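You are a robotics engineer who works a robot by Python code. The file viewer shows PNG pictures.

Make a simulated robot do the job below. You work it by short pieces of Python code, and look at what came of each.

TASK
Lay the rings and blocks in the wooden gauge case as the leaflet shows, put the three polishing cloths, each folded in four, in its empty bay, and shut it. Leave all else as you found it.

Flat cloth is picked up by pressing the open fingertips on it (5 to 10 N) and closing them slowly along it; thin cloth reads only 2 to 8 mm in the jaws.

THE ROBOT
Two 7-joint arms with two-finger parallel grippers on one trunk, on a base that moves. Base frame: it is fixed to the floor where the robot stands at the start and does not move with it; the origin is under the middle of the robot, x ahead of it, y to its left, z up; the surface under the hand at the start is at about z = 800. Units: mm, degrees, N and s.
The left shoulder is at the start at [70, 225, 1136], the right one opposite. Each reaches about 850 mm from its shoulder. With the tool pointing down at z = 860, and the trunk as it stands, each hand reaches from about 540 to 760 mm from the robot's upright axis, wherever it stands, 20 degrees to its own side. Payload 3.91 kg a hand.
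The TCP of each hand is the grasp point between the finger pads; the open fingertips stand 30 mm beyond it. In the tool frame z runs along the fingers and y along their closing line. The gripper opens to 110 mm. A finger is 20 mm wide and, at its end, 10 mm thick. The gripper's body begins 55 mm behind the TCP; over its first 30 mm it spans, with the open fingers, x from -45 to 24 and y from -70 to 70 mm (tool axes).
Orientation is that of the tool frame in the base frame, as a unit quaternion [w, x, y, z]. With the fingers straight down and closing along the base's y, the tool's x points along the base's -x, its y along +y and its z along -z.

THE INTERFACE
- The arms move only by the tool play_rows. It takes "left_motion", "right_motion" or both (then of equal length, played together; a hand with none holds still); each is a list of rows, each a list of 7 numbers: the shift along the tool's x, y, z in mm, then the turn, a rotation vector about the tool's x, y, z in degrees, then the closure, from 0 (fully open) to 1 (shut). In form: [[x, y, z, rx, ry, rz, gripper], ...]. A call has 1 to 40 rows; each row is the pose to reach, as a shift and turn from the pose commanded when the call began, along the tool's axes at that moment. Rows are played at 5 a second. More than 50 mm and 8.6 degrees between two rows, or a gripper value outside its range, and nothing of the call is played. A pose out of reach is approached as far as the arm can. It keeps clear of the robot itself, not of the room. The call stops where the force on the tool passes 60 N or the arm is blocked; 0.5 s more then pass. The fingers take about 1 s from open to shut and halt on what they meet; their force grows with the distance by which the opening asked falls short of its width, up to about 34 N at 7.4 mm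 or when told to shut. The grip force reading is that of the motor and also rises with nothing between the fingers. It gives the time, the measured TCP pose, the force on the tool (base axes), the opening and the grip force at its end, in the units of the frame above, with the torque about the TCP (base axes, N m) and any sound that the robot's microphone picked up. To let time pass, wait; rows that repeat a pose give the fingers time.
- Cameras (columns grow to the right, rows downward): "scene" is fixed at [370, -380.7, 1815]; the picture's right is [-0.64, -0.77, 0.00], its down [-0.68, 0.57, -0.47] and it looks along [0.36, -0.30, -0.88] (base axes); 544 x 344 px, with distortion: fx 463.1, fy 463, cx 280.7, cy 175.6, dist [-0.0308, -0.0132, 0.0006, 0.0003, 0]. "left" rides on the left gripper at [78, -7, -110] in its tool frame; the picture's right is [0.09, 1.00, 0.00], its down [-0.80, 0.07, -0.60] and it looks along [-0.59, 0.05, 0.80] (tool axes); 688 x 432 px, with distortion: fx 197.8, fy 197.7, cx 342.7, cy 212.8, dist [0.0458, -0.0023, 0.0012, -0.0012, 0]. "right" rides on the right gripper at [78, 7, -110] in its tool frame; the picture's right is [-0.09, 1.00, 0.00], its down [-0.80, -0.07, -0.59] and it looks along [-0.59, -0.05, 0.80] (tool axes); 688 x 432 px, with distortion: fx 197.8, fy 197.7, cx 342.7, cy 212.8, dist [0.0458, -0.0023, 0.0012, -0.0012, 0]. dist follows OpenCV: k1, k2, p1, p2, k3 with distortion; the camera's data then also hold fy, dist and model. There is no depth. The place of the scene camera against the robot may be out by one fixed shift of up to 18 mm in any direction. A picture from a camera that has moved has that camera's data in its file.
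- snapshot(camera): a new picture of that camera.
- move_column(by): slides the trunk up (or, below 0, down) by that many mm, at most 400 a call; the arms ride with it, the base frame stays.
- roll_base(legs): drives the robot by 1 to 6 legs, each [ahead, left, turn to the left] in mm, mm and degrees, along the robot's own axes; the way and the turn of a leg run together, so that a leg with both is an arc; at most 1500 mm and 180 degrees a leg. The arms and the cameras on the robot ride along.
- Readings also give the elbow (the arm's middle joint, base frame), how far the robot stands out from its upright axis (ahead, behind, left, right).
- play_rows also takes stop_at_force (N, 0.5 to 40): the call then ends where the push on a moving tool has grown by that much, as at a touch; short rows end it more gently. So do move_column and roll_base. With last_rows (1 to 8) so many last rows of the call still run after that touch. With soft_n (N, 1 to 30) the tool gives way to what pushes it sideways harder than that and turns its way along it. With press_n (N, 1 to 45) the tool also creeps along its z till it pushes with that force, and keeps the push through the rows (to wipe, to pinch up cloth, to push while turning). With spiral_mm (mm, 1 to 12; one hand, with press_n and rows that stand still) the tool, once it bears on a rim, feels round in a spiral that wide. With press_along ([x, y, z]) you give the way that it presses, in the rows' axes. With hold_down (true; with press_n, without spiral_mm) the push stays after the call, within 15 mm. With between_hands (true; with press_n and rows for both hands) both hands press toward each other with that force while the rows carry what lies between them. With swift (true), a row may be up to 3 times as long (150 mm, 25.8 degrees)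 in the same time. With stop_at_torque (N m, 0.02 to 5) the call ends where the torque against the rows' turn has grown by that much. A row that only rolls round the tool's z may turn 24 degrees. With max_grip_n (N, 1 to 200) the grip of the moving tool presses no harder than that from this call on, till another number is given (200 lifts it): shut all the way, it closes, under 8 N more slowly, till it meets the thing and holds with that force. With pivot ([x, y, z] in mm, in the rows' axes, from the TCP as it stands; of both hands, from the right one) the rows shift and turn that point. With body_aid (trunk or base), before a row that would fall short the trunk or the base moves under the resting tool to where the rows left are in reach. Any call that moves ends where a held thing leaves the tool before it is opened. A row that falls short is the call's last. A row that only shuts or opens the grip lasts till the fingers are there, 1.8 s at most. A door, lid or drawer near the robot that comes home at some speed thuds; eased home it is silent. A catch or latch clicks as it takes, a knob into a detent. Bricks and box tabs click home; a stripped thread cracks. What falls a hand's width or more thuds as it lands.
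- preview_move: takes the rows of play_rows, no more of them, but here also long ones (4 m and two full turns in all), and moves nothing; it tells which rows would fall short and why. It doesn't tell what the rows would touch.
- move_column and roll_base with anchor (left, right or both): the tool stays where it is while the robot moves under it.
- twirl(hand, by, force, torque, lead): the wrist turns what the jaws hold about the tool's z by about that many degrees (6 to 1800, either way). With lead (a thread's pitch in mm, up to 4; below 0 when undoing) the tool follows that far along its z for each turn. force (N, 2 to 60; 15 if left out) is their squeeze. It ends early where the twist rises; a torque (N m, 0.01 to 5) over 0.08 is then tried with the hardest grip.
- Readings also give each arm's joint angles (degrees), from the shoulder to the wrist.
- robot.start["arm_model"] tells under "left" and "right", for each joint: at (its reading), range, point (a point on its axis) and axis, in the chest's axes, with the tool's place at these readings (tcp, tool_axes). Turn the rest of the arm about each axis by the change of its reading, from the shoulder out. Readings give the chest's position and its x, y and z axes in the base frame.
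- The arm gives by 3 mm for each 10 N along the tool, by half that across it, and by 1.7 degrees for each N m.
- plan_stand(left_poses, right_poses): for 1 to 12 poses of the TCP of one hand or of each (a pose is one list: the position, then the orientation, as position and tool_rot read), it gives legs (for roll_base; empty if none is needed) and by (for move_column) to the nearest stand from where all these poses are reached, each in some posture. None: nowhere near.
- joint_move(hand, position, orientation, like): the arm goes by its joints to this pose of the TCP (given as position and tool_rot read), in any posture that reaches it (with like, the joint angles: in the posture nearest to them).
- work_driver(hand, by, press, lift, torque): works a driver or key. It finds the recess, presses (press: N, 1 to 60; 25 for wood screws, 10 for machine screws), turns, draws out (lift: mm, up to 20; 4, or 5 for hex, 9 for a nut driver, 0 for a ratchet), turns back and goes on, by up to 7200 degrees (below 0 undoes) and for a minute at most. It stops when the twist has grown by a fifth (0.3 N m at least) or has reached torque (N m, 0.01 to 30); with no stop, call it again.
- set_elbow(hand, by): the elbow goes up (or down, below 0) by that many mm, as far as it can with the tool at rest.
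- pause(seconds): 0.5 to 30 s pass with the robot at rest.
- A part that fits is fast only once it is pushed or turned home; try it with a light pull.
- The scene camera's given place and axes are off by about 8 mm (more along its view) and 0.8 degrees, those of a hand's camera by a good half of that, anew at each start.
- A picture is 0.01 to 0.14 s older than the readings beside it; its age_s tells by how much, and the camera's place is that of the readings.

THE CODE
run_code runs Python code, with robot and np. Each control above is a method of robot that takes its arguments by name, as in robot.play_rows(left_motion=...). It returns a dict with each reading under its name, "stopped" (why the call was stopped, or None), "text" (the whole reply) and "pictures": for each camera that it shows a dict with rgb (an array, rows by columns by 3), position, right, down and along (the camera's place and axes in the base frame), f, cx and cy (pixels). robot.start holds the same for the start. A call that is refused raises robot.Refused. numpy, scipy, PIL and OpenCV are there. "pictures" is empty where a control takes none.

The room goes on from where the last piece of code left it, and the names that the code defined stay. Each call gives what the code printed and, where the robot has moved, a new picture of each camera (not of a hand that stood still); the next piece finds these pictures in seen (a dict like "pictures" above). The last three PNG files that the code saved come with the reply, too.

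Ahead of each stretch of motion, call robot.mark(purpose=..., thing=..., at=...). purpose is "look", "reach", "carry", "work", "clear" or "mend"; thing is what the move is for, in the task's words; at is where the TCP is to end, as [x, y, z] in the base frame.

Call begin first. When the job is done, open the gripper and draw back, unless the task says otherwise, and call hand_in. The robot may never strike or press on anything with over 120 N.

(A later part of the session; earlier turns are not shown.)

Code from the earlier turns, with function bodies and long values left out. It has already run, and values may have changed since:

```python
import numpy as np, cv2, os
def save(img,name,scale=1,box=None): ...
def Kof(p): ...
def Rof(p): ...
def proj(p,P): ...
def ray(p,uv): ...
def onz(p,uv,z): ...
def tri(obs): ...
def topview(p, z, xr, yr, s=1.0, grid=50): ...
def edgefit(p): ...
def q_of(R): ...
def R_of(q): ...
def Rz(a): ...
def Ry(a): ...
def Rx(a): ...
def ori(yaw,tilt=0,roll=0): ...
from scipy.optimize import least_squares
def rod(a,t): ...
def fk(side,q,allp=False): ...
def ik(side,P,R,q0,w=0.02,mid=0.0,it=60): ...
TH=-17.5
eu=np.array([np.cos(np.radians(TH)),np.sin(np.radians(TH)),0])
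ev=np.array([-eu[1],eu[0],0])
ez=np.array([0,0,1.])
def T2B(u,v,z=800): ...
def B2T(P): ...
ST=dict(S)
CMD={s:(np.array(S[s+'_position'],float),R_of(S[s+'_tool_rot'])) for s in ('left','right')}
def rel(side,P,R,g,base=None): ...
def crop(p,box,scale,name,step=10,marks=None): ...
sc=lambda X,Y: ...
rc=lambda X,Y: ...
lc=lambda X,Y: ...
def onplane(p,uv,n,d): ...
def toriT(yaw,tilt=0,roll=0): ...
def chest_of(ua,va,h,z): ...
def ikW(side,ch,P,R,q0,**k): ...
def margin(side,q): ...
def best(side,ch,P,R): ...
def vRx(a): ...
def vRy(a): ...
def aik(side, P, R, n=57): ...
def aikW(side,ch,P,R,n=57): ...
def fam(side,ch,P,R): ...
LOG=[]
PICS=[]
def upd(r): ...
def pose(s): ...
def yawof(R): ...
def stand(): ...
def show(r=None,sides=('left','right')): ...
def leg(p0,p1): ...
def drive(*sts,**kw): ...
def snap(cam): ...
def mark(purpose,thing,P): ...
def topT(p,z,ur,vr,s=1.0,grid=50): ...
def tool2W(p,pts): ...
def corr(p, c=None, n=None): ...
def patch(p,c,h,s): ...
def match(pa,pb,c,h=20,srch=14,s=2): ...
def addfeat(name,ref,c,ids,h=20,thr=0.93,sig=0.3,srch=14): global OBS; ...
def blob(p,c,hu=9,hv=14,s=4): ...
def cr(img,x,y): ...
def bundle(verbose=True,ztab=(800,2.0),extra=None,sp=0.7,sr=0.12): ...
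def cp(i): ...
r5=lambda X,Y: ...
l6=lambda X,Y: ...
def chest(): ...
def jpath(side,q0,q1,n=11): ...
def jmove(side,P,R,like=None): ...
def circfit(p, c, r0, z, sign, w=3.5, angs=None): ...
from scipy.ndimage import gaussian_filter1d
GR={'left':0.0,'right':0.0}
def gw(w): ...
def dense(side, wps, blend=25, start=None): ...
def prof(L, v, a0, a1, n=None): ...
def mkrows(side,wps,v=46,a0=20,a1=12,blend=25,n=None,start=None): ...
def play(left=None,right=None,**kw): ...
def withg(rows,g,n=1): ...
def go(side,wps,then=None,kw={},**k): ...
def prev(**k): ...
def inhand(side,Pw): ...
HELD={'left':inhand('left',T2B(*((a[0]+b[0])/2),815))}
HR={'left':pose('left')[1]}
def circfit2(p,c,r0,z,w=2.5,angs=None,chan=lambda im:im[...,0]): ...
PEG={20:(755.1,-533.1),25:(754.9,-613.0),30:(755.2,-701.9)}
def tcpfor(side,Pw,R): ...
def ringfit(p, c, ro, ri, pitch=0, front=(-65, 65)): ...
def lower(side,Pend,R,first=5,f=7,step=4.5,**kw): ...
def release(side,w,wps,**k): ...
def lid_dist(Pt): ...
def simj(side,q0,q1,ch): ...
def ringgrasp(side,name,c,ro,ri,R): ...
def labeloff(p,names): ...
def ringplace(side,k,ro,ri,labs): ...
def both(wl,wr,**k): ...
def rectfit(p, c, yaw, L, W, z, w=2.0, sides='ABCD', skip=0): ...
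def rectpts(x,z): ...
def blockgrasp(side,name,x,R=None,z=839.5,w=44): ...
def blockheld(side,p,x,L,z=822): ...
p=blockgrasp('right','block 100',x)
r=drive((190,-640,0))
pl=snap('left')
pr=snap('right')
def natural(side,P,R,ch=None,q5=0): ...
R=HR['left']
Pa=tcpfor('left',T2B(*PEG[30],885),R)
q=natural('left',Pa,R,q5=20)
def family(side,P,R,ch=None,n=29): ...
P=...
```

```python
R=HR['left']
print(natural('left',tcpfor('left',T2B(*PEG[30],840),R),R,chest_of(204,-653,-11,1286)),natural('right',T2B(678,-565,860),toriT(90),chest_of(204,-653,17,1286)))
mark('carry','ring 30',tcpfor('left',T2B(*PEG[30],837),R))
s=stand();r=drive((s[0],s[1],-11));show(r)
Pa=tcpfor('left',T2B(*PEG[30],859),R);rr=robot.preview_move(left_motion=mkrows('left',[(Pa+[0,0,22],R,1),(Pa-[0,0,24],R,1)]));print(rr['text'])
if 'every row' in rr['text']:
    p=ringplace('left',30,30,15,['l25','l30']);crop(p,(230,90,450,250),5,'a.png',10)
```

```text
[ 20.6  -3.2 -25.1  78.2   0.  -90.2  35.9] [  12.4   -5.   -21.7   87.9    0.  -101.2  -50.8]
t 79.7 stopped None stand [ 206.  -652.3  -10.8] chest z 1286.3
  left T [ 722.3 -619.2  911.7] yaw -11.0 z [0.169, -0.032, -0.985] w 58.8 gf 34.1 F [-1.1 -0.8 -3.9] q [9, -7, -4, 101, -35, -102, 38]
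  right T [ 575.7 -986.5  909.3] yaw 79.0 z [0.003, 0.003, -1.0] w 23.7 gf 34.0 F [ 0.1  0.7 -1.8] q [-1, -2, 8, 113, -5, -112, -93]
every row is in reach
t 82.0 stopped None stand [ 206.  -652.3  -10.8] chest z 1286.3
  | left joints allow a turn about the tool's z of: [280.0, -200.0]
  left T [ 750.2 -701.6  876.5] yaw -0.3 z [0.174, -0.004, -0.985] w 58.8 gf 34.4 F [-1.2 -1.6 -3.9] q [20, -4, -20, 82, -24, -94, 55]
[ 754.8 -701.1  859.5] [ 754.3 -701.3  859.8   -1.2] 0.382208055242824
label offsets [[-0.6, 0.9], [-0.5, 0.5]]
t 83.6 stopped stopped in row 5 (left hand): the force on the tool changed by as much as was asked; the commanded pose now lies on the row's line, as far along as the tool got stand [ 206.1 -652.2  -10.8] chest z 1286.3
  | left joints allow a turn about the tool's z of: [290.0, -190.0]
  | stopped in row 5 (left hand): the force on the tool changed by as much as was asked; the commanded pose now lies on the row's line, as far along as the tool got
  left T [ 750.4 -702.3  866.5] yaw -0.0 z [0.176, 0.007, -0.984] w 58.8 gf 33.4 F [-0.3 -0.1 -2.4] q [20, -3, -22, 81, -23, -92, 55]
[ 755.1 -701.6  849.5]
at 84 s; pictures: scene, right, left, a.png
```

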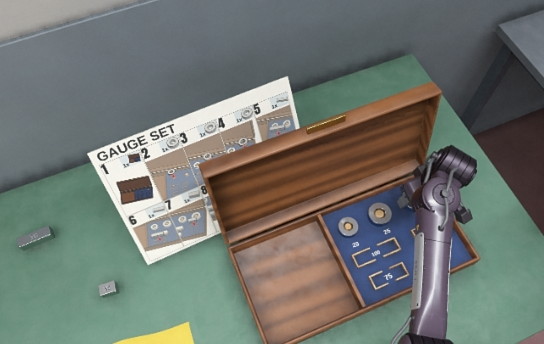

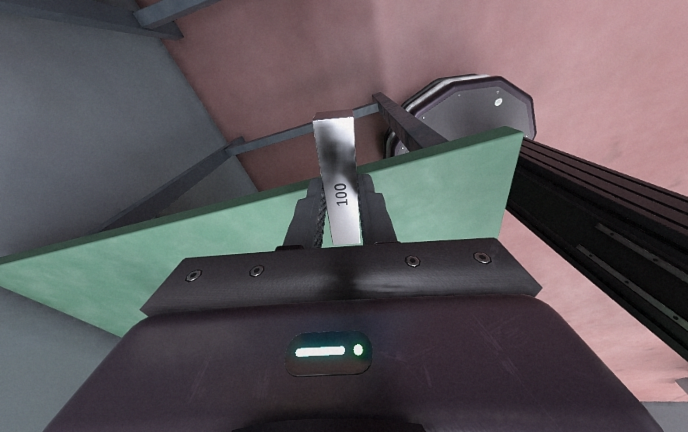

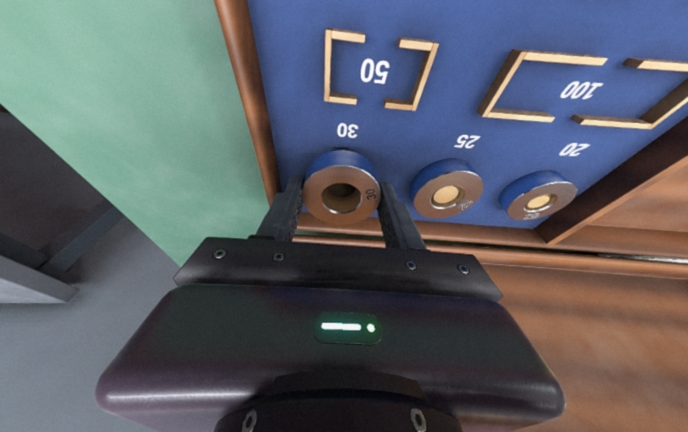

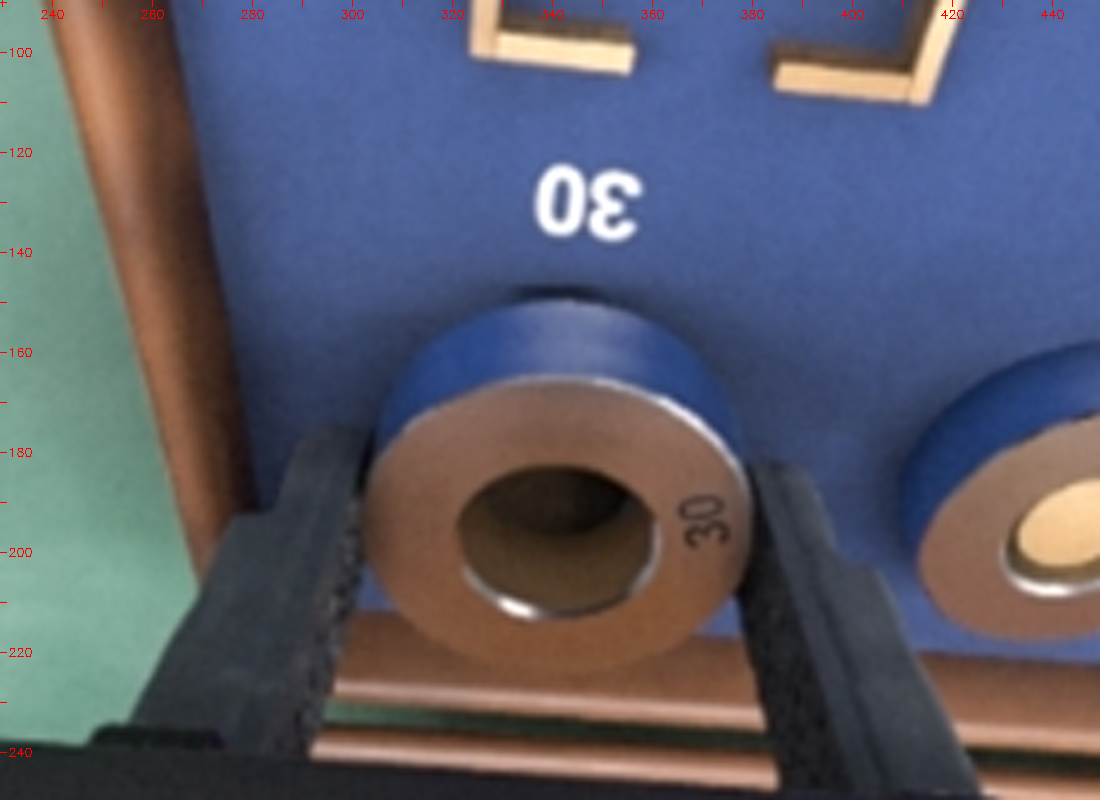

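```python
P,Rm=pose('left');c=B2T(P+Rm@HELD['left']);x,e=ringfit(corr(p),c,30,15);print(c,x,e);print(labeloff(p,['l20','l25','l30']))
print(LOG[-1]['text'])
def circ(c,r,z,n=24): return np.array([T2B(c[0]+r*np.cos(a),c[1]+r*np.sin(a),z) for a in np.linspace(0,2*np.pi,n,endpoint=False)])
q=dict(p);q['rgb']=(255*(p['rgb']/255.)**0.45).astype(np.uint8)
crop(q,(295,140,390,230),11,'a.png',10)
crop(q,(295,140,390,230),11,'b.png',10,proj(corr(p),np.vstack([circ(PEG[30],13,834.2),circ(x[:2],15,x[2]-16)])))
a=circfit2(corr(p),PEG[25],10.3,834.2);print(a);a=circfit2(corr(p),PEG[20],7.8,834.2,1.5);print(a)
```

```text
[ 755.1 -701.6  849.5] [ 754.2 -701.9  849.9   -2.2] 0.20734991919589874
label offsets [[-0.2, 1.4], [-0.5, 1.0], [-0.4, 0.6]]
[-0.4  1. ]
time: 83.6
left_position: [504.5, -895.4, 866.5]
left_tool_rot: [0.088, 0.152, 0.984, -0.01]
left_contact_force: [-0.3, 0.0, -2.4]
left_torque: [-0.11, -0.29, 0.18]
left_gripper_width: 58.8
left_grasp_force: 33.4
left_joint angles: [20.5, -2.7, -21.5, 80.6, -23.3, -92.1, 55.4]
left_elbow: [265.0, -595.0, 1013.0]
right_position: [251.6, -1114.8, 909.3]
right_tool_rot: [0.003, -0.511, 0.859, 0.001]
right_contact_force: [0.3, 0.9, -2.5]
right_torque: [-0.14, -0.02, -0.04]
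right_gripper_width: 23.7
right_grasp_force: 33.5
right_joint angles: [-1.3, -2.4, 8.1, 113.4, -5.3, -111.5, -93.0]
right_elbow: [-29.0, -912.0, 986.0]
left joints allow a turn about the tool's z of: [290.0, -190.0]
trunk travel left (down, up): [-782.0, 158.0]
robot x, y, heading: [0.4, -684.0, -28.3]
stands out: [580.0, 260.0, 280.0, 360.0]
chest position: [3.8, -686.4, 1286.3]
chest axes: [[0.8806, -0.4739, -0.0041], [0.4739, 0.8806, 0.0007], [0.0033, -0.0025, 1.0]]
stopped in row 5 (left hand): the force on the tool changed by as much as was asked; the commanded pose now lies on the row's line, as far along as the tool got
(array([ 755.4, -612.7]), np.float64(9.648812981095052), np.float64(0.0910130897484942))
(array([ 755.5, -532.4]), np.float64(7.2999799365257685), np.float64(0.1095336826535962))
at 84 s; pictures: a.png, b.png
```

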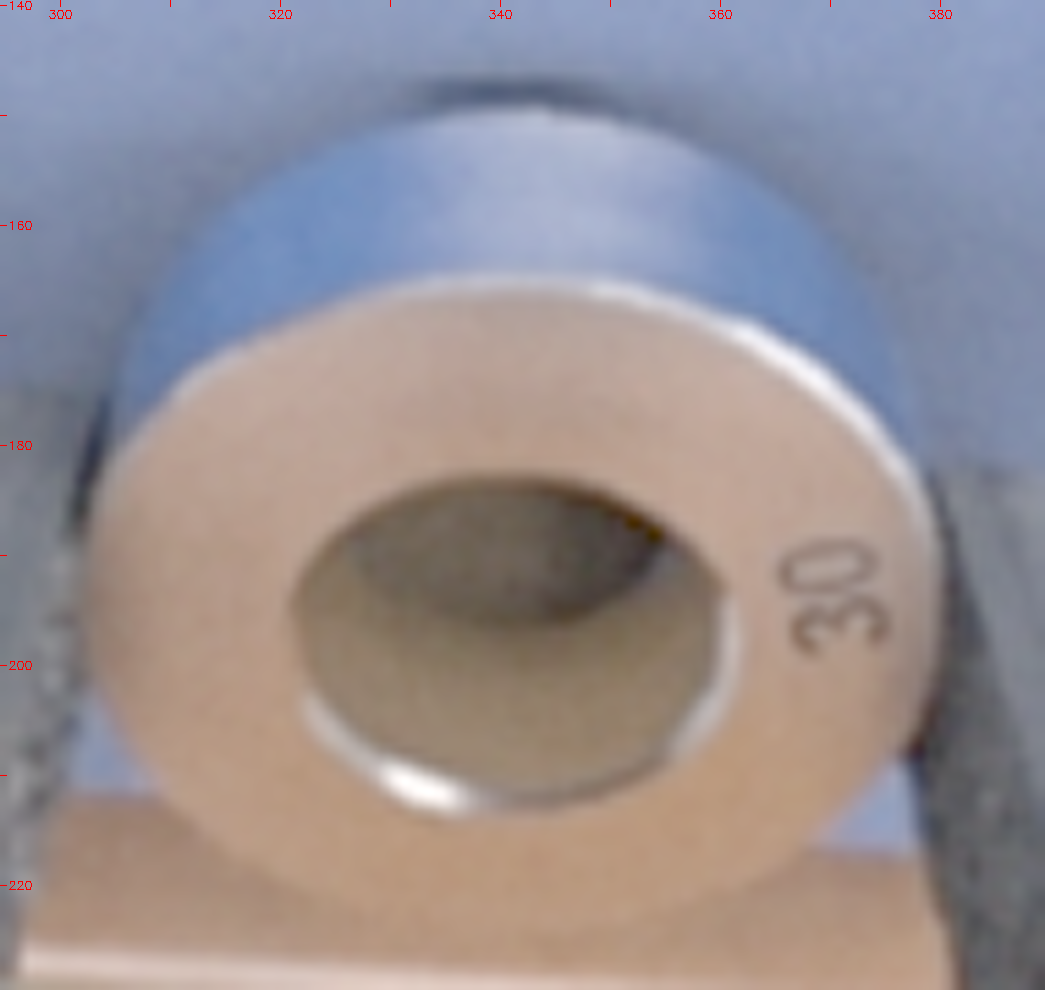

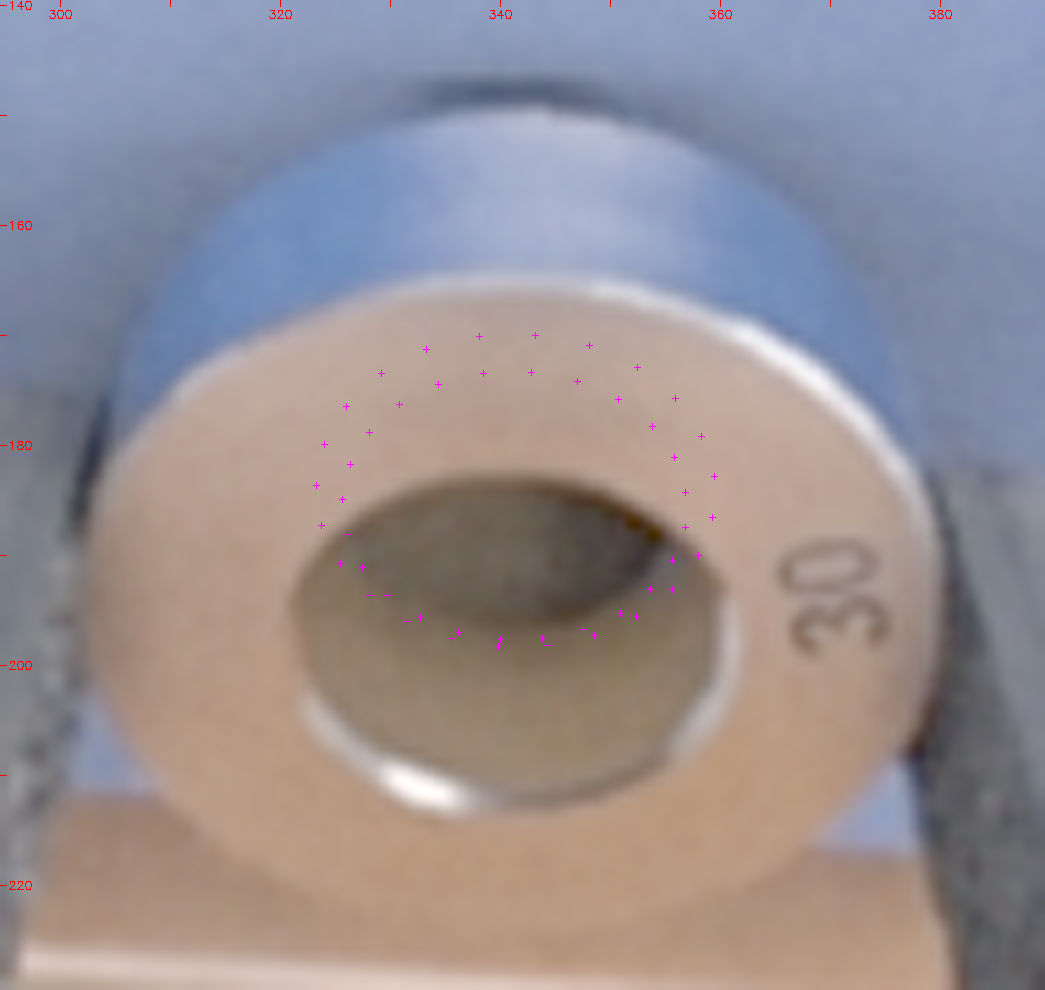

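```python
pc=corr(p);n=Ry(x[3])[:,2];e1=Ry(x[3])[:,0]
for h in (14,16,18,20):
    f=x[:3]-30*e1-h*n;b=x[:3]+15*e1-h*n;print(h,proj(pc,[T2B(*f),T2B(*b)]).round(1).tolist(),f,b)
print(proj(pc,[T2B(*(x[:3]+s*e1)) for s in (-30,-15,15,30)]))
print('peg base front',[proj(pc,T2B(755.3-r,-701.6,820.2)).round(1).tolist() for r in (12,13,14,15)])
g=p['rgb'][140:230,339:344].astype(float).mean(1)
for i,v in enumerate(g): print(140+i,v.round().astype(int).tolist(),end=' | ')
```

```text
14 [[345.1, 153.8], [339.7, 200.7]] [ 724.8 -701.9  834.8] [ 769.7 -701.9  836.5]
16 [[345.1, 152.4], [339.8, 199.2]] [ 724.9 -701.9  832.8] [ 769.8 -701.9  834.5]
18 [[345.1, 151.1], [339.8, 197.8]] [ 724.9 -701.9  830.8] [ 769.9 -701.9  832.5]
20 [[345.1, 149.7], [339.8, 196.3]] [ 725.  -701.9  828.8] [ 770.  -701.9  830.5]
[[345.2 164.3]
 [343.  182.5]
 [339.5 212. ]
 [338.  224. ]]
peg base front [[[343.2, 164.4]], [[343.3, 163.4]], [[343.4, 162.4]], [[343.5, 161.3]]]
140 [73, 90, 139] | 141 [72, 90, 137] | 142 [71, 89, 134] | 143 [69, 85, 128] | 144 [66, 80, 120] | 145 [62, 76, 112] | 146 [58, 69, 99] | 147 [34, 43, 66] | 148 [23, 30, 52] | 149 [43, 51, 75] | 150 [92, 102, 134] | 151 [110, 122, 160] | 152 [106, 119, 162] | 153 [101, 115, 159] | 154 [100, 114, 159] | 155 [98, 112, 157] | 156 [97, 112, 156] | 157 [95, 110, 155] | 158 [98, 113, 158] | 159 [99, 112, 157] | 160 [99, 112, 158] | 161 [97, 111, 157] | 162 [94, 109, 156] | 163 [93, 106, 150] | 164 [103, 112, 146] | 165 [130, 130, 148] | 166 [121, 109, 115] | 167 [112, 93, 90] | 168 [115, 92, 85] | 169 [118, 92, 84] | 170 [120, 93, 83] | 171 [122, 94, 83] | 172 [124, 94, 81] | 173 [125, 93, 80] | 174 [123, 91, 78] | 175 [120, 89, 76] | 176 [119, 87, 73] | 177 [119, 86, 71] | 178 [120, 86, 69] | 179 [120, 85, 68] | 180 [124, 87, 68] | 181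 [122, 86, 67] | 182 [107, 77, 59] | 183 [64, 43, 30] | 184 [40, 26, 17] | 185 [37, 28, 20] | 186 [36, 28, 21] | 187 [36, 29, 21] | 188 [36, 28, 20] | 189 [37, 29, 22] | 190 [39, 31, 25] | 191 [39, 30, 24] | 192 [36, 28, 22] | 193 [33, 24, 19] | 194 [31, 24, 18] | 195 [29, 22, 15] | 196 [30, 22, 14] | 197 [39, 28, 19] | 198 [47, 34, 22] | 199 [53, 38, 24] | 200 [58, 41, 27] | 201 [65, 47, 31] | 202 [70, 51, 35] | 203 [74, 54, 36] | 204 [76, 56, 37] | 205 [77, 56, 37] | 206 [80, 60, 40] | 207 [82, 61, 42] | 208 [85, 63, 44] | 209 [85, 63, 44] | 210 [85, 64, 47] | 211 [82, 65, 54] | 212 [78, 62, 56] | 213 [92, 68, 59] | 214 [116, 82, 65] | 215 [124, 83, 59] | 216 [126, 82, 55] | 217 [126, 81, 53] | 218 [125, 80, 53] | 219 [126, 82, 54] | 220 [125, 81, 54] | 221 [126, 82, 56] | 222 [127, 84, 58] | 223 [127, 84, 58] | 224 [124, 81, 57] | 225 [121, 79, 55] | 226 [124, 81, 56] | 227 [130, 86, 63] | 228 [149, 106, 86] | 229 [184, 144, 127] |
at 84 s; pictures: none, as the robot has not moved
```

```python
P,R=CMD['left'];R=HR['left']
Pe=P+T2B(0.8,0.2,0);Pe[2]=P[2]-14
r=lower('left',Pe,R,first=2,f=9,step=3);show(r,['left']);P,Rm=pose('left');print(B2T(P+Rm@HELD['left']))
p=snap('left');crop(p,(250,110,450,250),5,'a.png',10)
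```

```text
t 85.2 stopped None stand [ 206.1 -652.2  -10.8] chest z 1286.4
  | left joints allow a turn about the tool's z of: [350.0, -150.0]
  left T [ 751.2 -702.   855.3] yaw 0.1 z [0.175, -0.001, -0.984] w 58.8 gf 33.6 F [ 0.9 -0.2  2.8] q [20, -2, -22, 79, -23, -90, 55]
[ 755.8 -701.5  838.3]
at 85 s; pictures: scene, left, a.png
```

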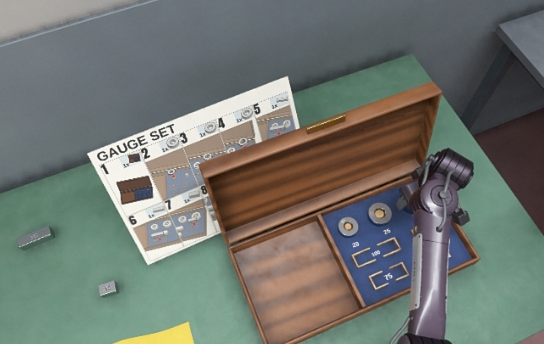

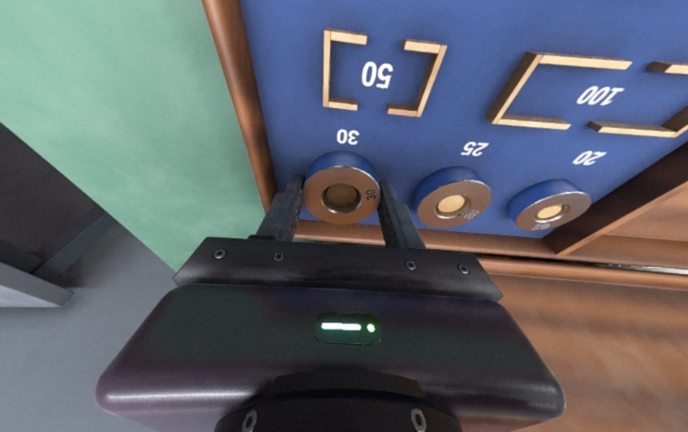

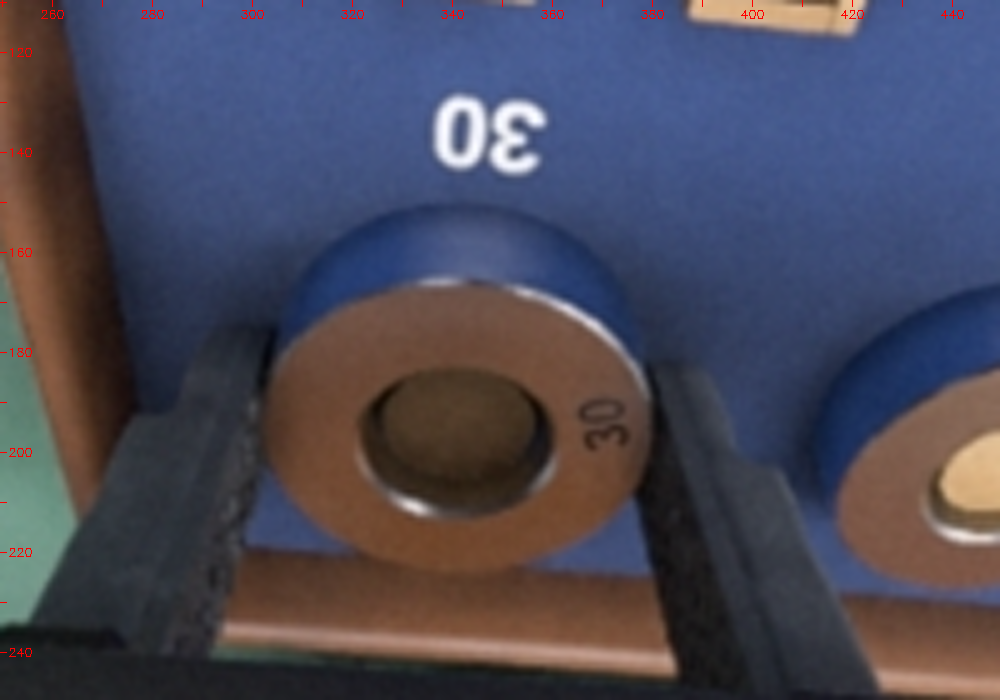

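```python
def rel2T(x,y,z,st=None):
    st=st or stand();return T2B(st[0],st[1],z)+Rz(TH+st[2])@np.array([x,y,0.])
mark('clear','ring 30',rel2T(490,200,920))
P,R=CMD['left']
r=release('left',66,[(P+[0,0,40],R,gw(66)),(rel2T(490,200,915),toriT(-11,10),gw(60))],blend=25,a0=12);show(r,['left'])
mark('carry','block 100',T2B(678,-565,860))
s=stand();r=drive((s[0],s[1]+10,17));show(r)
pl=snap('left');pr=snap('right')
# nest walls: ridge fit of the bright tops
def nestfit(p,c,L,z=828.3,walls='ABCD',W=29.0):
    im=p['rgb'].astype(np.float32);ch=cv2.GaussianBlur(im[...,0]+im[...,1]*0.5,(0,0),0.3);x=np.array([c[0],c[1],90,L+5,W],float)
    for it in range(2):
        a=np.radians(x[2]);e1=np.array([np.cos(a),np.sin(a)]);e2=np.array([-e1[1],e1[0]]);E=[]
        for k,(n,t,h,l) in zip('ABCD',((e2,e1,x[4]/2,x[3]/2),(-e2,e1,x[4]/2,x[3]/2),(e1,e2,x[3]/2,x[4]/2),(-e1,e2,x[3]/2,x[4]/2))):
            if k not in walls: continue
            for s_ in np.arange(-l+3,l-2.9,1.):
                if k in 'AB' and abs(s_)<11: continue
                rs=np.arange(h-4,h+4.01,0.1);Q=x[:2]+s_*t+rs[:,None]*n
                uv=proj(p,Q[:,:1]*eu+Q[:,1:]*ev+z*ez).astype(np.float32)
                if uv.min()<1: continue
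                val=cv2.remap(ch,uv[:,0][None],uv[:,1][None],cv2.INTER_CUBIC)[0];g=np.gradient(gaussian_filter1d(val,3))
                i,j=g.argmax(),g.argmin()
                if 20<j-i<45 and g[i]>2 and -g[j]>2: E.append(('ABCD'.index(k),*((Q[i]+Q[j])/2),(j-i)/10))
        E=np.array(E);k=E[:,0].astype(int)
        def f(y):
            a=np.radians(y[2]);e1=np.array([np.cos(a),np.sin(a)]);e2=np.array([-e1[1],e1[0]]);d=E[:,1:3]-y[:2]
            return np.r_[np.choose(k,[d@e2-y[4]/2,-d@e2-y[4]/2,d@e1-y[3]/2,-d@e1-y[3]/2]),(y[3]-L-5)*0.2,(y[4]-W)*0.2]
        s=least_squares(f,x,loss='soft_l1',f_scale=0.3);x=s.x
    return x,np.bincount(k,minlength=4),round(float(np.median(E[:,3])),1)
NEST={100:(678,-565),75:(621,-565),50:(678,-689.5),35:(621,-689.5)}
for i in (9,13,17,21):
    for L in NEST:
        try: print(i,L,nestfit(corr(PICS[i]),NEST[L],L))
        except Exception as e: print(i,L,'-')
```

```text
t 88.2 stopped None stand [ 206.  -652.3  -10.8] chest z 1286.3
  | left hand out of reach, approached as far as the arm can: row 8 (row 8: the arm would meet the robot's body; short by 12.0 mm and 1.0 degrees)
  | left joints allow a turn about the tool's z of: [0.0, -210.0]
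  left T [ 728.9 -568.5  909.1] yaw -9.9 z [0.168, -0.027, -0.985] w 59.7 gf 0.0 F [-0.3 -0.7 -1.9] q [8, -7, 4, 103, -34, -102, 30]
t 90.2 stopped None stand [ 207.2 -639.7   16.8] chest z 1286.3
  left T [ 631.3 -326.3  909.2] yaw 17.6 z [0.161, 0.053, -0.986] w 59.7 gf 0.0 F [ 0.  -1.1 -1.6] q [8, -7, 4, 103, -34, -102, 30]
  right T [ 688.3 -768.6  909.2] yaw 106.5 z [0.001, 0.006, -1.0] w 23.7 gf 33.5 F [-0.5  0.7 -2.6] q [-1, -2, 8, 113, -5, -112, -93]
9 100 (array([ 678.8, -564.8,   90. ,  104.7,   28.5]), array([77, 77, 23, 23]), 3.1)
9 75 (array([ 621.4, -564.7,   90. ,   79.7,   29. ]), array([ 0, 52, 16,  6]), 3.0)
9 50 (array([ 678.7, -690. ,   89.9,   54.4,   28.4]), array([27, 27, 23, 23]), 3.2)
9 35 -
13 100 (array([ 678.4, -564.7,   89.9,  104.2,   28.5]), array([77, 77, 23, 23]), 3.1)
13 75 (array([ 621.2, -564.9,   90.1,   80. ,   29. ]), array([ 0, 27,  6,  0]), 3.0)
13 50 (array([ 678.3, -689.8,   89.8,   55. ,   28.4]), array([13, 19, 23,  0]), 3.2)
13 35 -
17 100 (array([ 678.4, -564.6,   90. ,  104.6,   28.4]), array([77, 77, 23, 23]), 3.1)
17 75 (array([ 621.3, -564.5,   90. ,   79.5,   28.5]), array([52, 52, 23, 23]), 3.0)
17 50 (array([ 678.3, -689.6,   90. ,   54.2,   28.4]), array([27, 27, 23, 23]), 3.2)
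17 35 (array([ 621. , -689.5,   90. ,   39.3,   29. ]), array([ 0, 12, 22, 16]), 3.1)
21 100 (array([ 678.2, -564.7,   89.9,  104.4,   28.5]), array([77, 77, 23, 23]), 3.1)
21 75 (array([ 621.2, -564.7,   90. ,   79.5,   28.3]), array([21, 52, 23, 22]), 3.0)
21 50 (array([ 678.1, -689.6,   89.9,   54.3,   28.3]), array([27, 27, 23, 23]), 3.2)
21 35 (array([ 620.8, -689.8,   90. ,   40. ,   29. ]), array([ 0, 13, 12,  0]), 3.1)
at 90 s; pictures: scene, right, left
```

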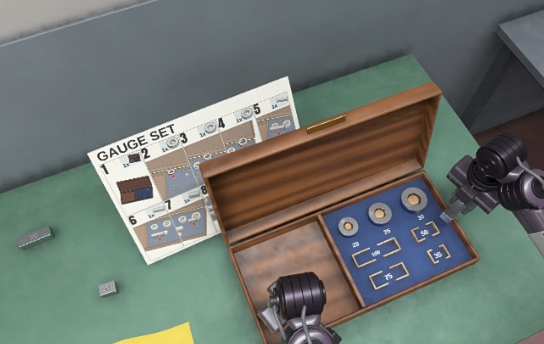

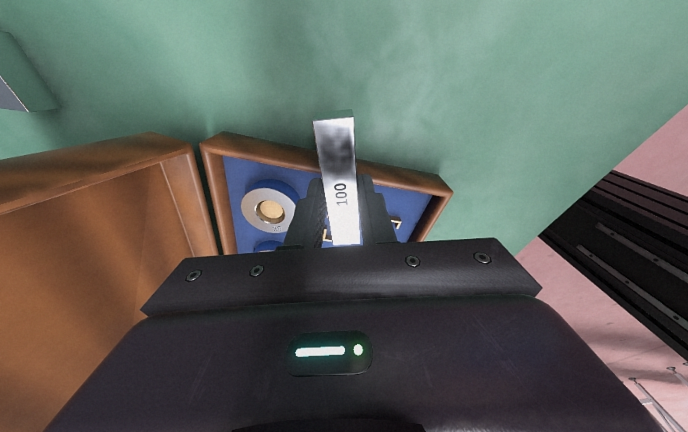

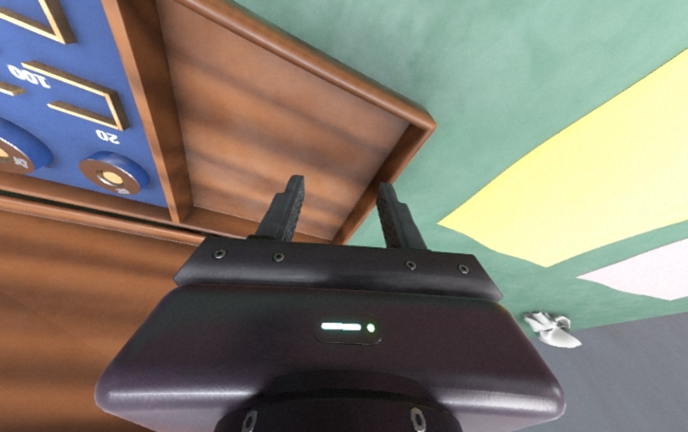

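```python
NEST={100:(678.5,-564.7),75:(621.3,-564.7),50:(678.4,-689.7),35:(621.1,-689.6)}
R=toriT(89.9)
def blockover(side,L,R,via=None):
    Pa=tcpfor(side,T2B(*NEST[L],858),R);mark('carry','block %d'%L,Pa-[0,0,14])
    rows=mkrows(side,(via or [])+[(Pa+[0,0,24],R,1),(Pa,R,1)],a1=5,blend=20)
    rr=robot.preview_move(**{side+'_motion':rows+[rel(side,Pa-[0,0,16],R,1)]})
    if 'every row' not in rr['text']: print(rr['text']);return None
    r=play(**{side:rows});show(r,[side]);return snap(side)
def blockcheck(side,p,L):
    P,Rm=pose(side);c=B2T(P+Rm@HELD[side]);print('block by arm',c)
    y,e=rectfit(corr(p),c[:2],90,L,24,c[2],skip=min(22,L/2-6),w=1.5);print('block seen',y,e)
    M=[rectpts(y,c[2]),rectpts(y,c[2]-24)]
    for k in NEST:
        try: n=nestfit(corr(p),NEST[k],k,W=28.5);print(k,'off',n[0][:2]-NEST[k],n)
        except Exception as e: pass
    crop(p,(250,40,440,260),6,'a.png',10,proj(corr(p),np.vstack(M)))
    return y
p=blockover('right',100,R)
if p is not None:
    y=blockcheck('right',p,100);pl=snap('left');save(np.ascontiguousarray(pl['rgb'][0:220,0:240]),'b.png',5)
```

```text
t 92.8 stopped None stand [ 207.2 -639.7   16.8] chest z 1286.3
  | right joints allow a turn about the tool's z of: [20.0, -60.0]
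  right T [ 677.9 -563.5  874.1] yaw 90.0 z [-0.002, 0.001, -1.0] w 23.7 gf 34.2 F [ 1.5  1.2 -2.4] q [11, -4, -23, 93, 3, -104, -53]
block by arm [ 678.1 -563.8  857.9]
block seen [ 678.1 -564.8   90.2   99.    23.4] 0.09574308922359265
100 off [3.  1.4] (array([ 681.5, -563.3,   84.8,  105. ,   28.8]), array([4, 8, 0, 8]), 2.9)
75 off [-1.7  1.5] (array([ 619.6, -563.2,   89.9,   80.5,   28.8]), array([53, 53, 23, 23]), 2.9)
at 93 s; pictures: scene, right, a.png, b.png
```

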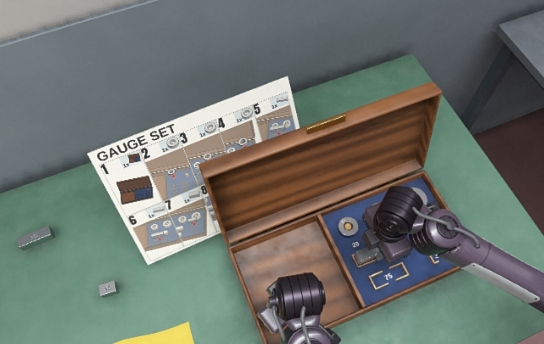

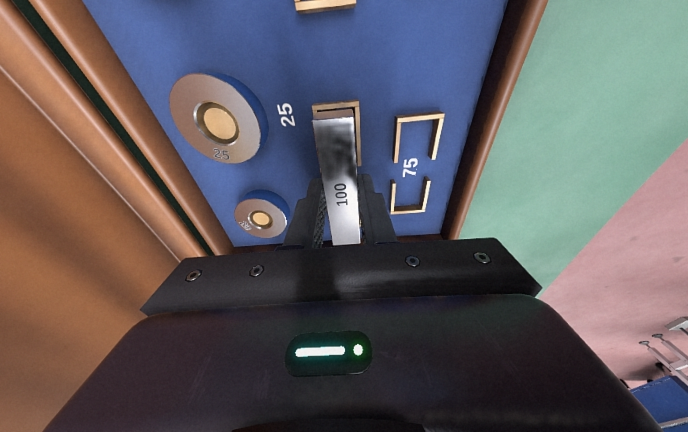

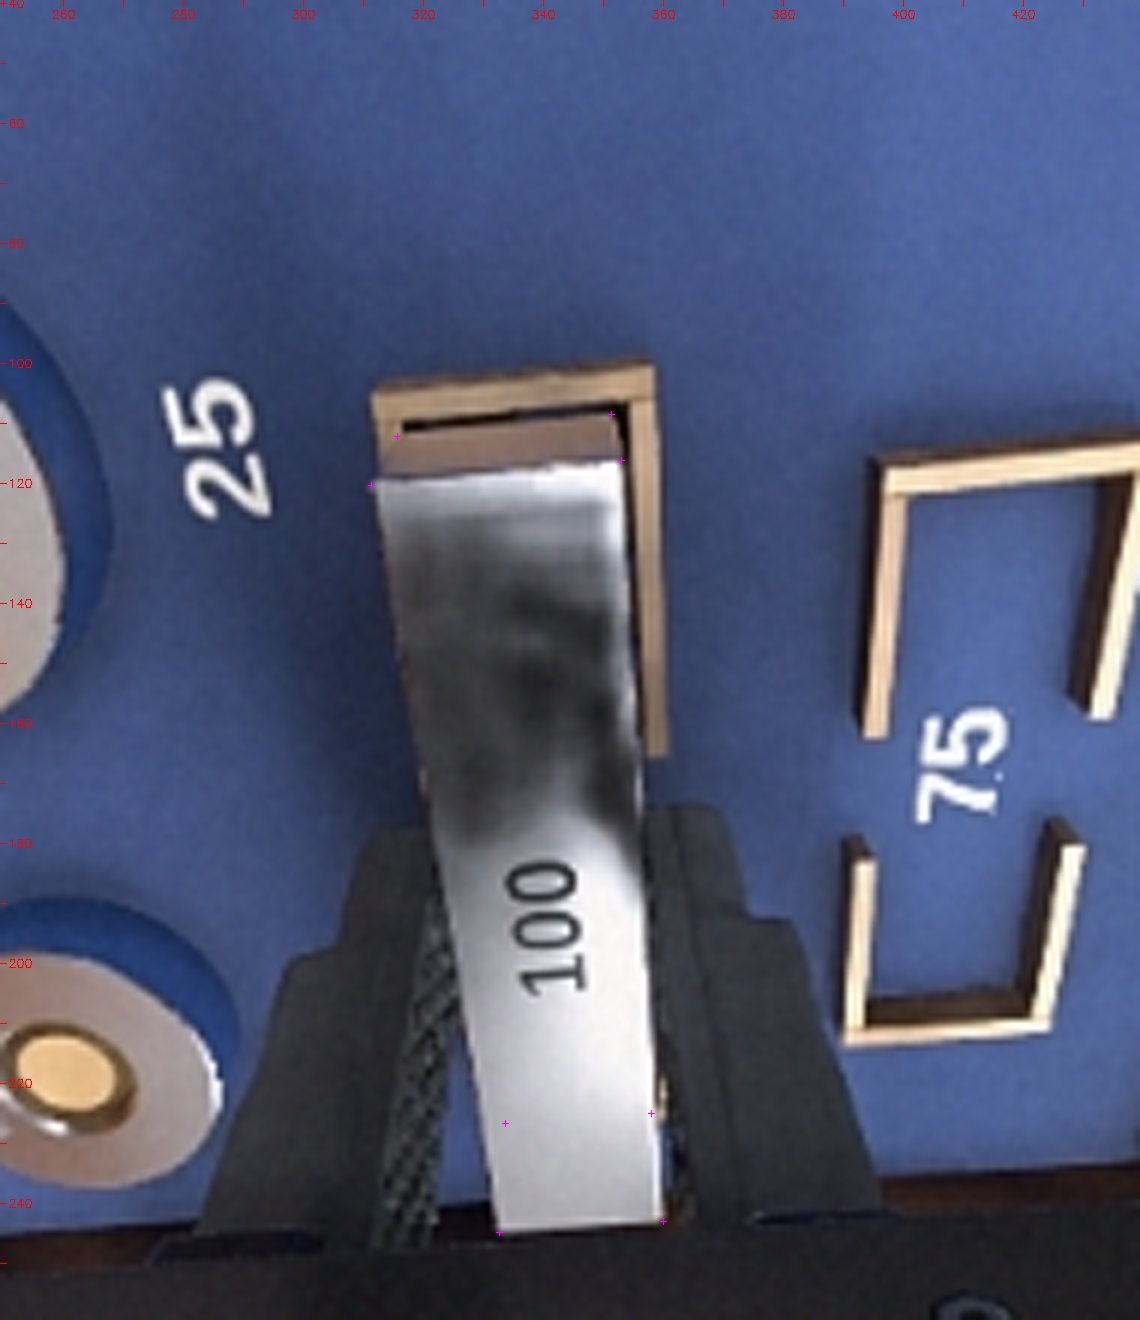

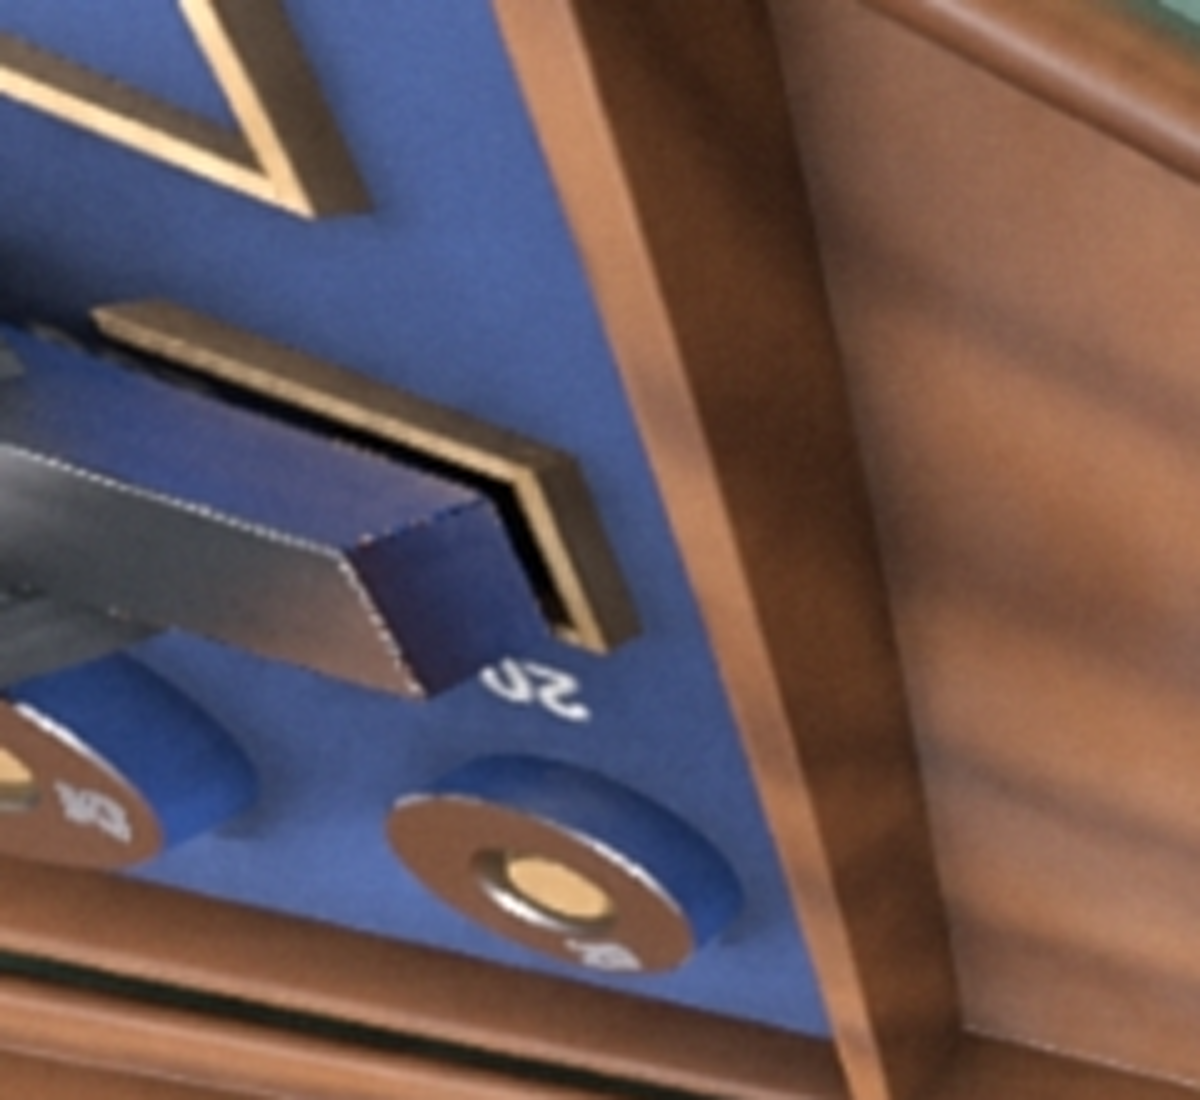

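```python
pc=corr(p)
for z in (828.3,829.3,830.3,831.3):
    n=nestfit(pc,NEST[75],75,z=z,W=28.5)[0];print(z,n,'end corners',B2T(onz(pc,[(316.5,110.5),(354,106.7)],z))[:,:2].tolist())
print('block bottom corners',B2T(onz(pc,[(315.8,111.8),(351.5,108.2)],833.9)))
print('block top corners',B2T(onz(pc,[(312.3,119.4),(352.8,115.9),(332.6,244.3),(359.6,242.6)],857.9)))
lc_=corr(pl);f=lambda X,Y:(X/5-0.5,Y/5-0.5)
print('left cam: nest inner corner',B2T(onz(lc_,f(513,481),828.3)),'outer',B2T(onz(lc_,f(531,467),828.3)),B2T(onz(lc_,f(607,653),828.3)))
print('left cam: block bottom',B2T(onz(lc_,[f(487,497),f(552,637)],833.9)),'top',B2T(onz(lc_,[f(345,550),f(425,699)],857.9)))
print('tri top corner',[ (B2T(a[0]),a[1]) for a in (tri([(pc,(359.6,242.6)),(lc_,f(345,550))]),tri([(pc,(332.6,244.3)),(lc_,f(425,699))]))])
```

```text
828.3 [ 619.6 -563.2   89.9   80.5   28.8] end corners [[690.0463632138228, -614.3317895434844], [664.620275415632, -614.4078562950748]]
829.3 [ 619.9 -563.7   89.9   79.9   28.6] end corners [[689.9195555304362, -614.4840477233189], [664.6626218779799, -614.5596084196133]]
830.3 [ 620.3 -564.2   89.9   79.4   28.4] end corners [[689.7927478470497, -614.6363059031532], [664.7049683403277, -614.711360544152]]
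831.3 [ 620.6 -564.7   89.9   78.9   28.2] end corners [[689.665940163663, -614.7885640829878], [664.7473148026755, -614.8631126686905]]
block bottom corners [[ 689.9 -614.5  833.9]
 [ 666.5 -614.6  833.9]]
block top corners [[ 689.4 -614.7  857.9]
 [ 666.8 -614.5  857.9]
 [ 689.7 -516.1  857.9]
 [ 666.6 -516.   857.9]]
left cam: nest inner corner [ 665.3 -513.8  828.3] outer [ 661.7 -510.6  828.3] [ 693.3 -510.8  828.3]
left cam: block bottom [[ 665.7 -513.4  833.9]
 [ 688.7 -513.1  833.9]] top [[ 664.2 -511.5  857.9]
 [ 687.4 -512.1  857.9]]
tri top corner [(array([ 666.3, -513.8,  855.6]), [0.2, 0.2]), (array([ 689.8, -514.2,  855.8]), [0.3, 0.3])]
at 93 s; pictures: none, as the robot has not moved
```

```python
def seat(side,du,dv,dyaw,depth,f=7):
    P,R=CMD[side];R2=Rz(dyaw)@R;Q=P+T2B(du,dv,0)
    zs=np.r_[0.3,0.8,np.arange(2,depth,2.5),depth]
    r=play(**{side:[rel(side,Q-[0,0,z],R2,GR[side]) for z in zs]},stop_at_force=f);show(r,[side]);print('moved',B2T(pose(side)[0]-P))
    return snap(side)
p=seat('right',-0.9,0.85,-0.15,14)
crop(p,(250,60,440,260),5,'a.png',10)
```

```text
t 94.6 stopped None stand [ 207.2 -639.7   16.8] chest z 1286.4
  | right joints allow a turn about the tool's z of: [20.0, -70.0]
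  right T [ 677.5 -563.5  862. ] yaw 90.0 z [0.001, 0.002, -1.0] w 23.7 gf 34.4 F [-0.3  0.4  2.6] q [10, -4, -23, 91, 3, -102, -53]
moved [ -0.4  -0.  -12.1]
at 95 s; pictures: scene, right, a.png
```

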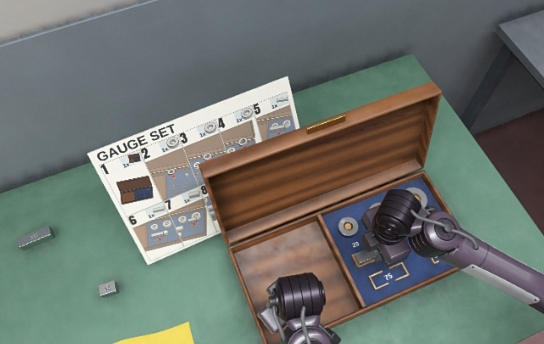

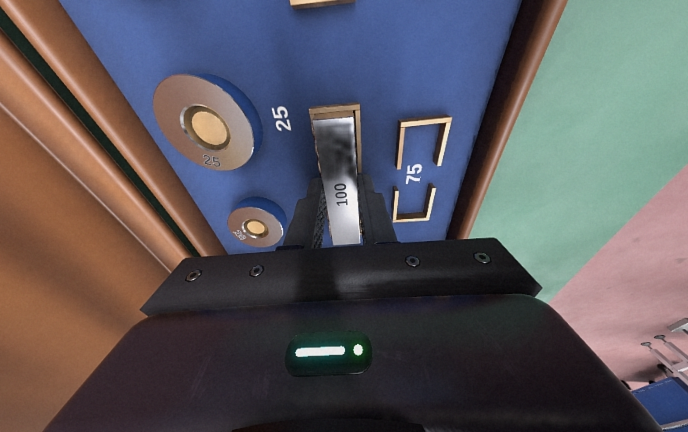

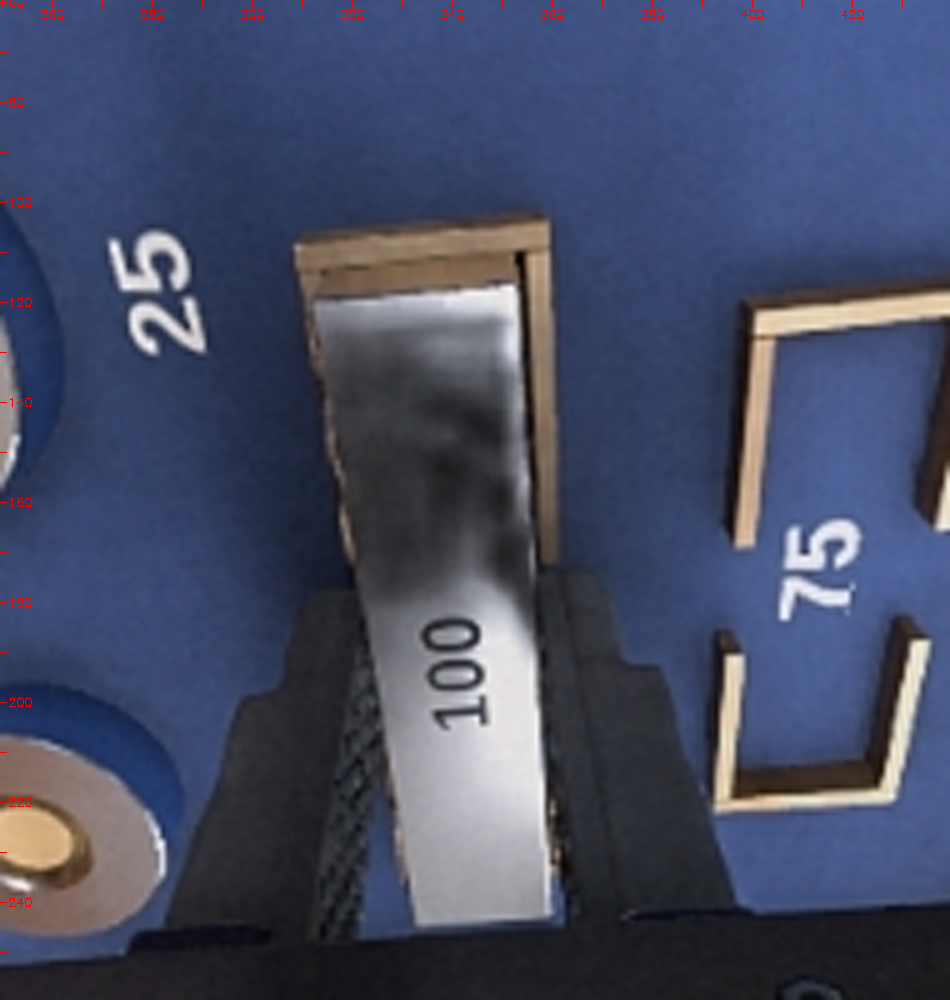

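```python
P,R=CMD['right'];GR['right']=gw(36);h=stand()[2]
b=[[0,0,0,0,0,0,gw(36)]]+mkrows('right',[(P+[0,0,42],R,gw(36)),(rel2T(440,-250,905),toriT(h+82),gw(46))],blend=25,a0=12)
a=mkrows('left',[(rel2T(525,190,900),toriT(h-93),gw(46))])
prev(left=a+[a[-1]]*max(0,len(b)-len(a)),right=b+[b[-1]]*max(0,len(a)-len(b)))
mark('clear','block 100',rel2T(440,-250,905))
r=play(left=a,right=b);show(r)
pr=snap('right');ps=snap('scene');crop(ps,(310,160,490,310),6,'a.png')
```

```text
left hand would fall short: row 2, 3, 4, 5, 6, 7, 8, 9, 10, 11, 12, 13, 14, 15 (row 2: the arm would meet the robot's body; short by 3.0 mm and 9.0 degrees; another posture of the arm reaches the last pose; with body_aid the robot looks for a place from which the rows are in reach)
t 96.6 stopped None stand [ 207.2 -639.7   16.8] chest z 1286.3
  | left hand out of reach, approached as far as the arm can: row 2 (row 2: the arm would meet the robot's body; short by 3.0 mm and 9.0 degrees)
  | left joints allow a turn about the tool's z of: [0.0, -210.0]
  | right joints allow a turn about the tool's z of: [20.0, -60.0]
  left T [ 631.2 -325.1  909.2] yaw 17.2 z [0.162, 0.05, -0.986] w 59.7 gf 0.0 F [-1.6 -0.6 -1.3] q [8, -7, 4, 103, -34, -102, 30]
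  right T [ 677.3 -563.6  871.9] yaw 90.0 z [-0.002, 0.001, -1.0] w 35.7 gf 0.0 F [-0.3  1.4  2.5] q [11, -4, -23, 92, 3, -104, -53]
at 97 s; pictures: scene, right, a.png
```

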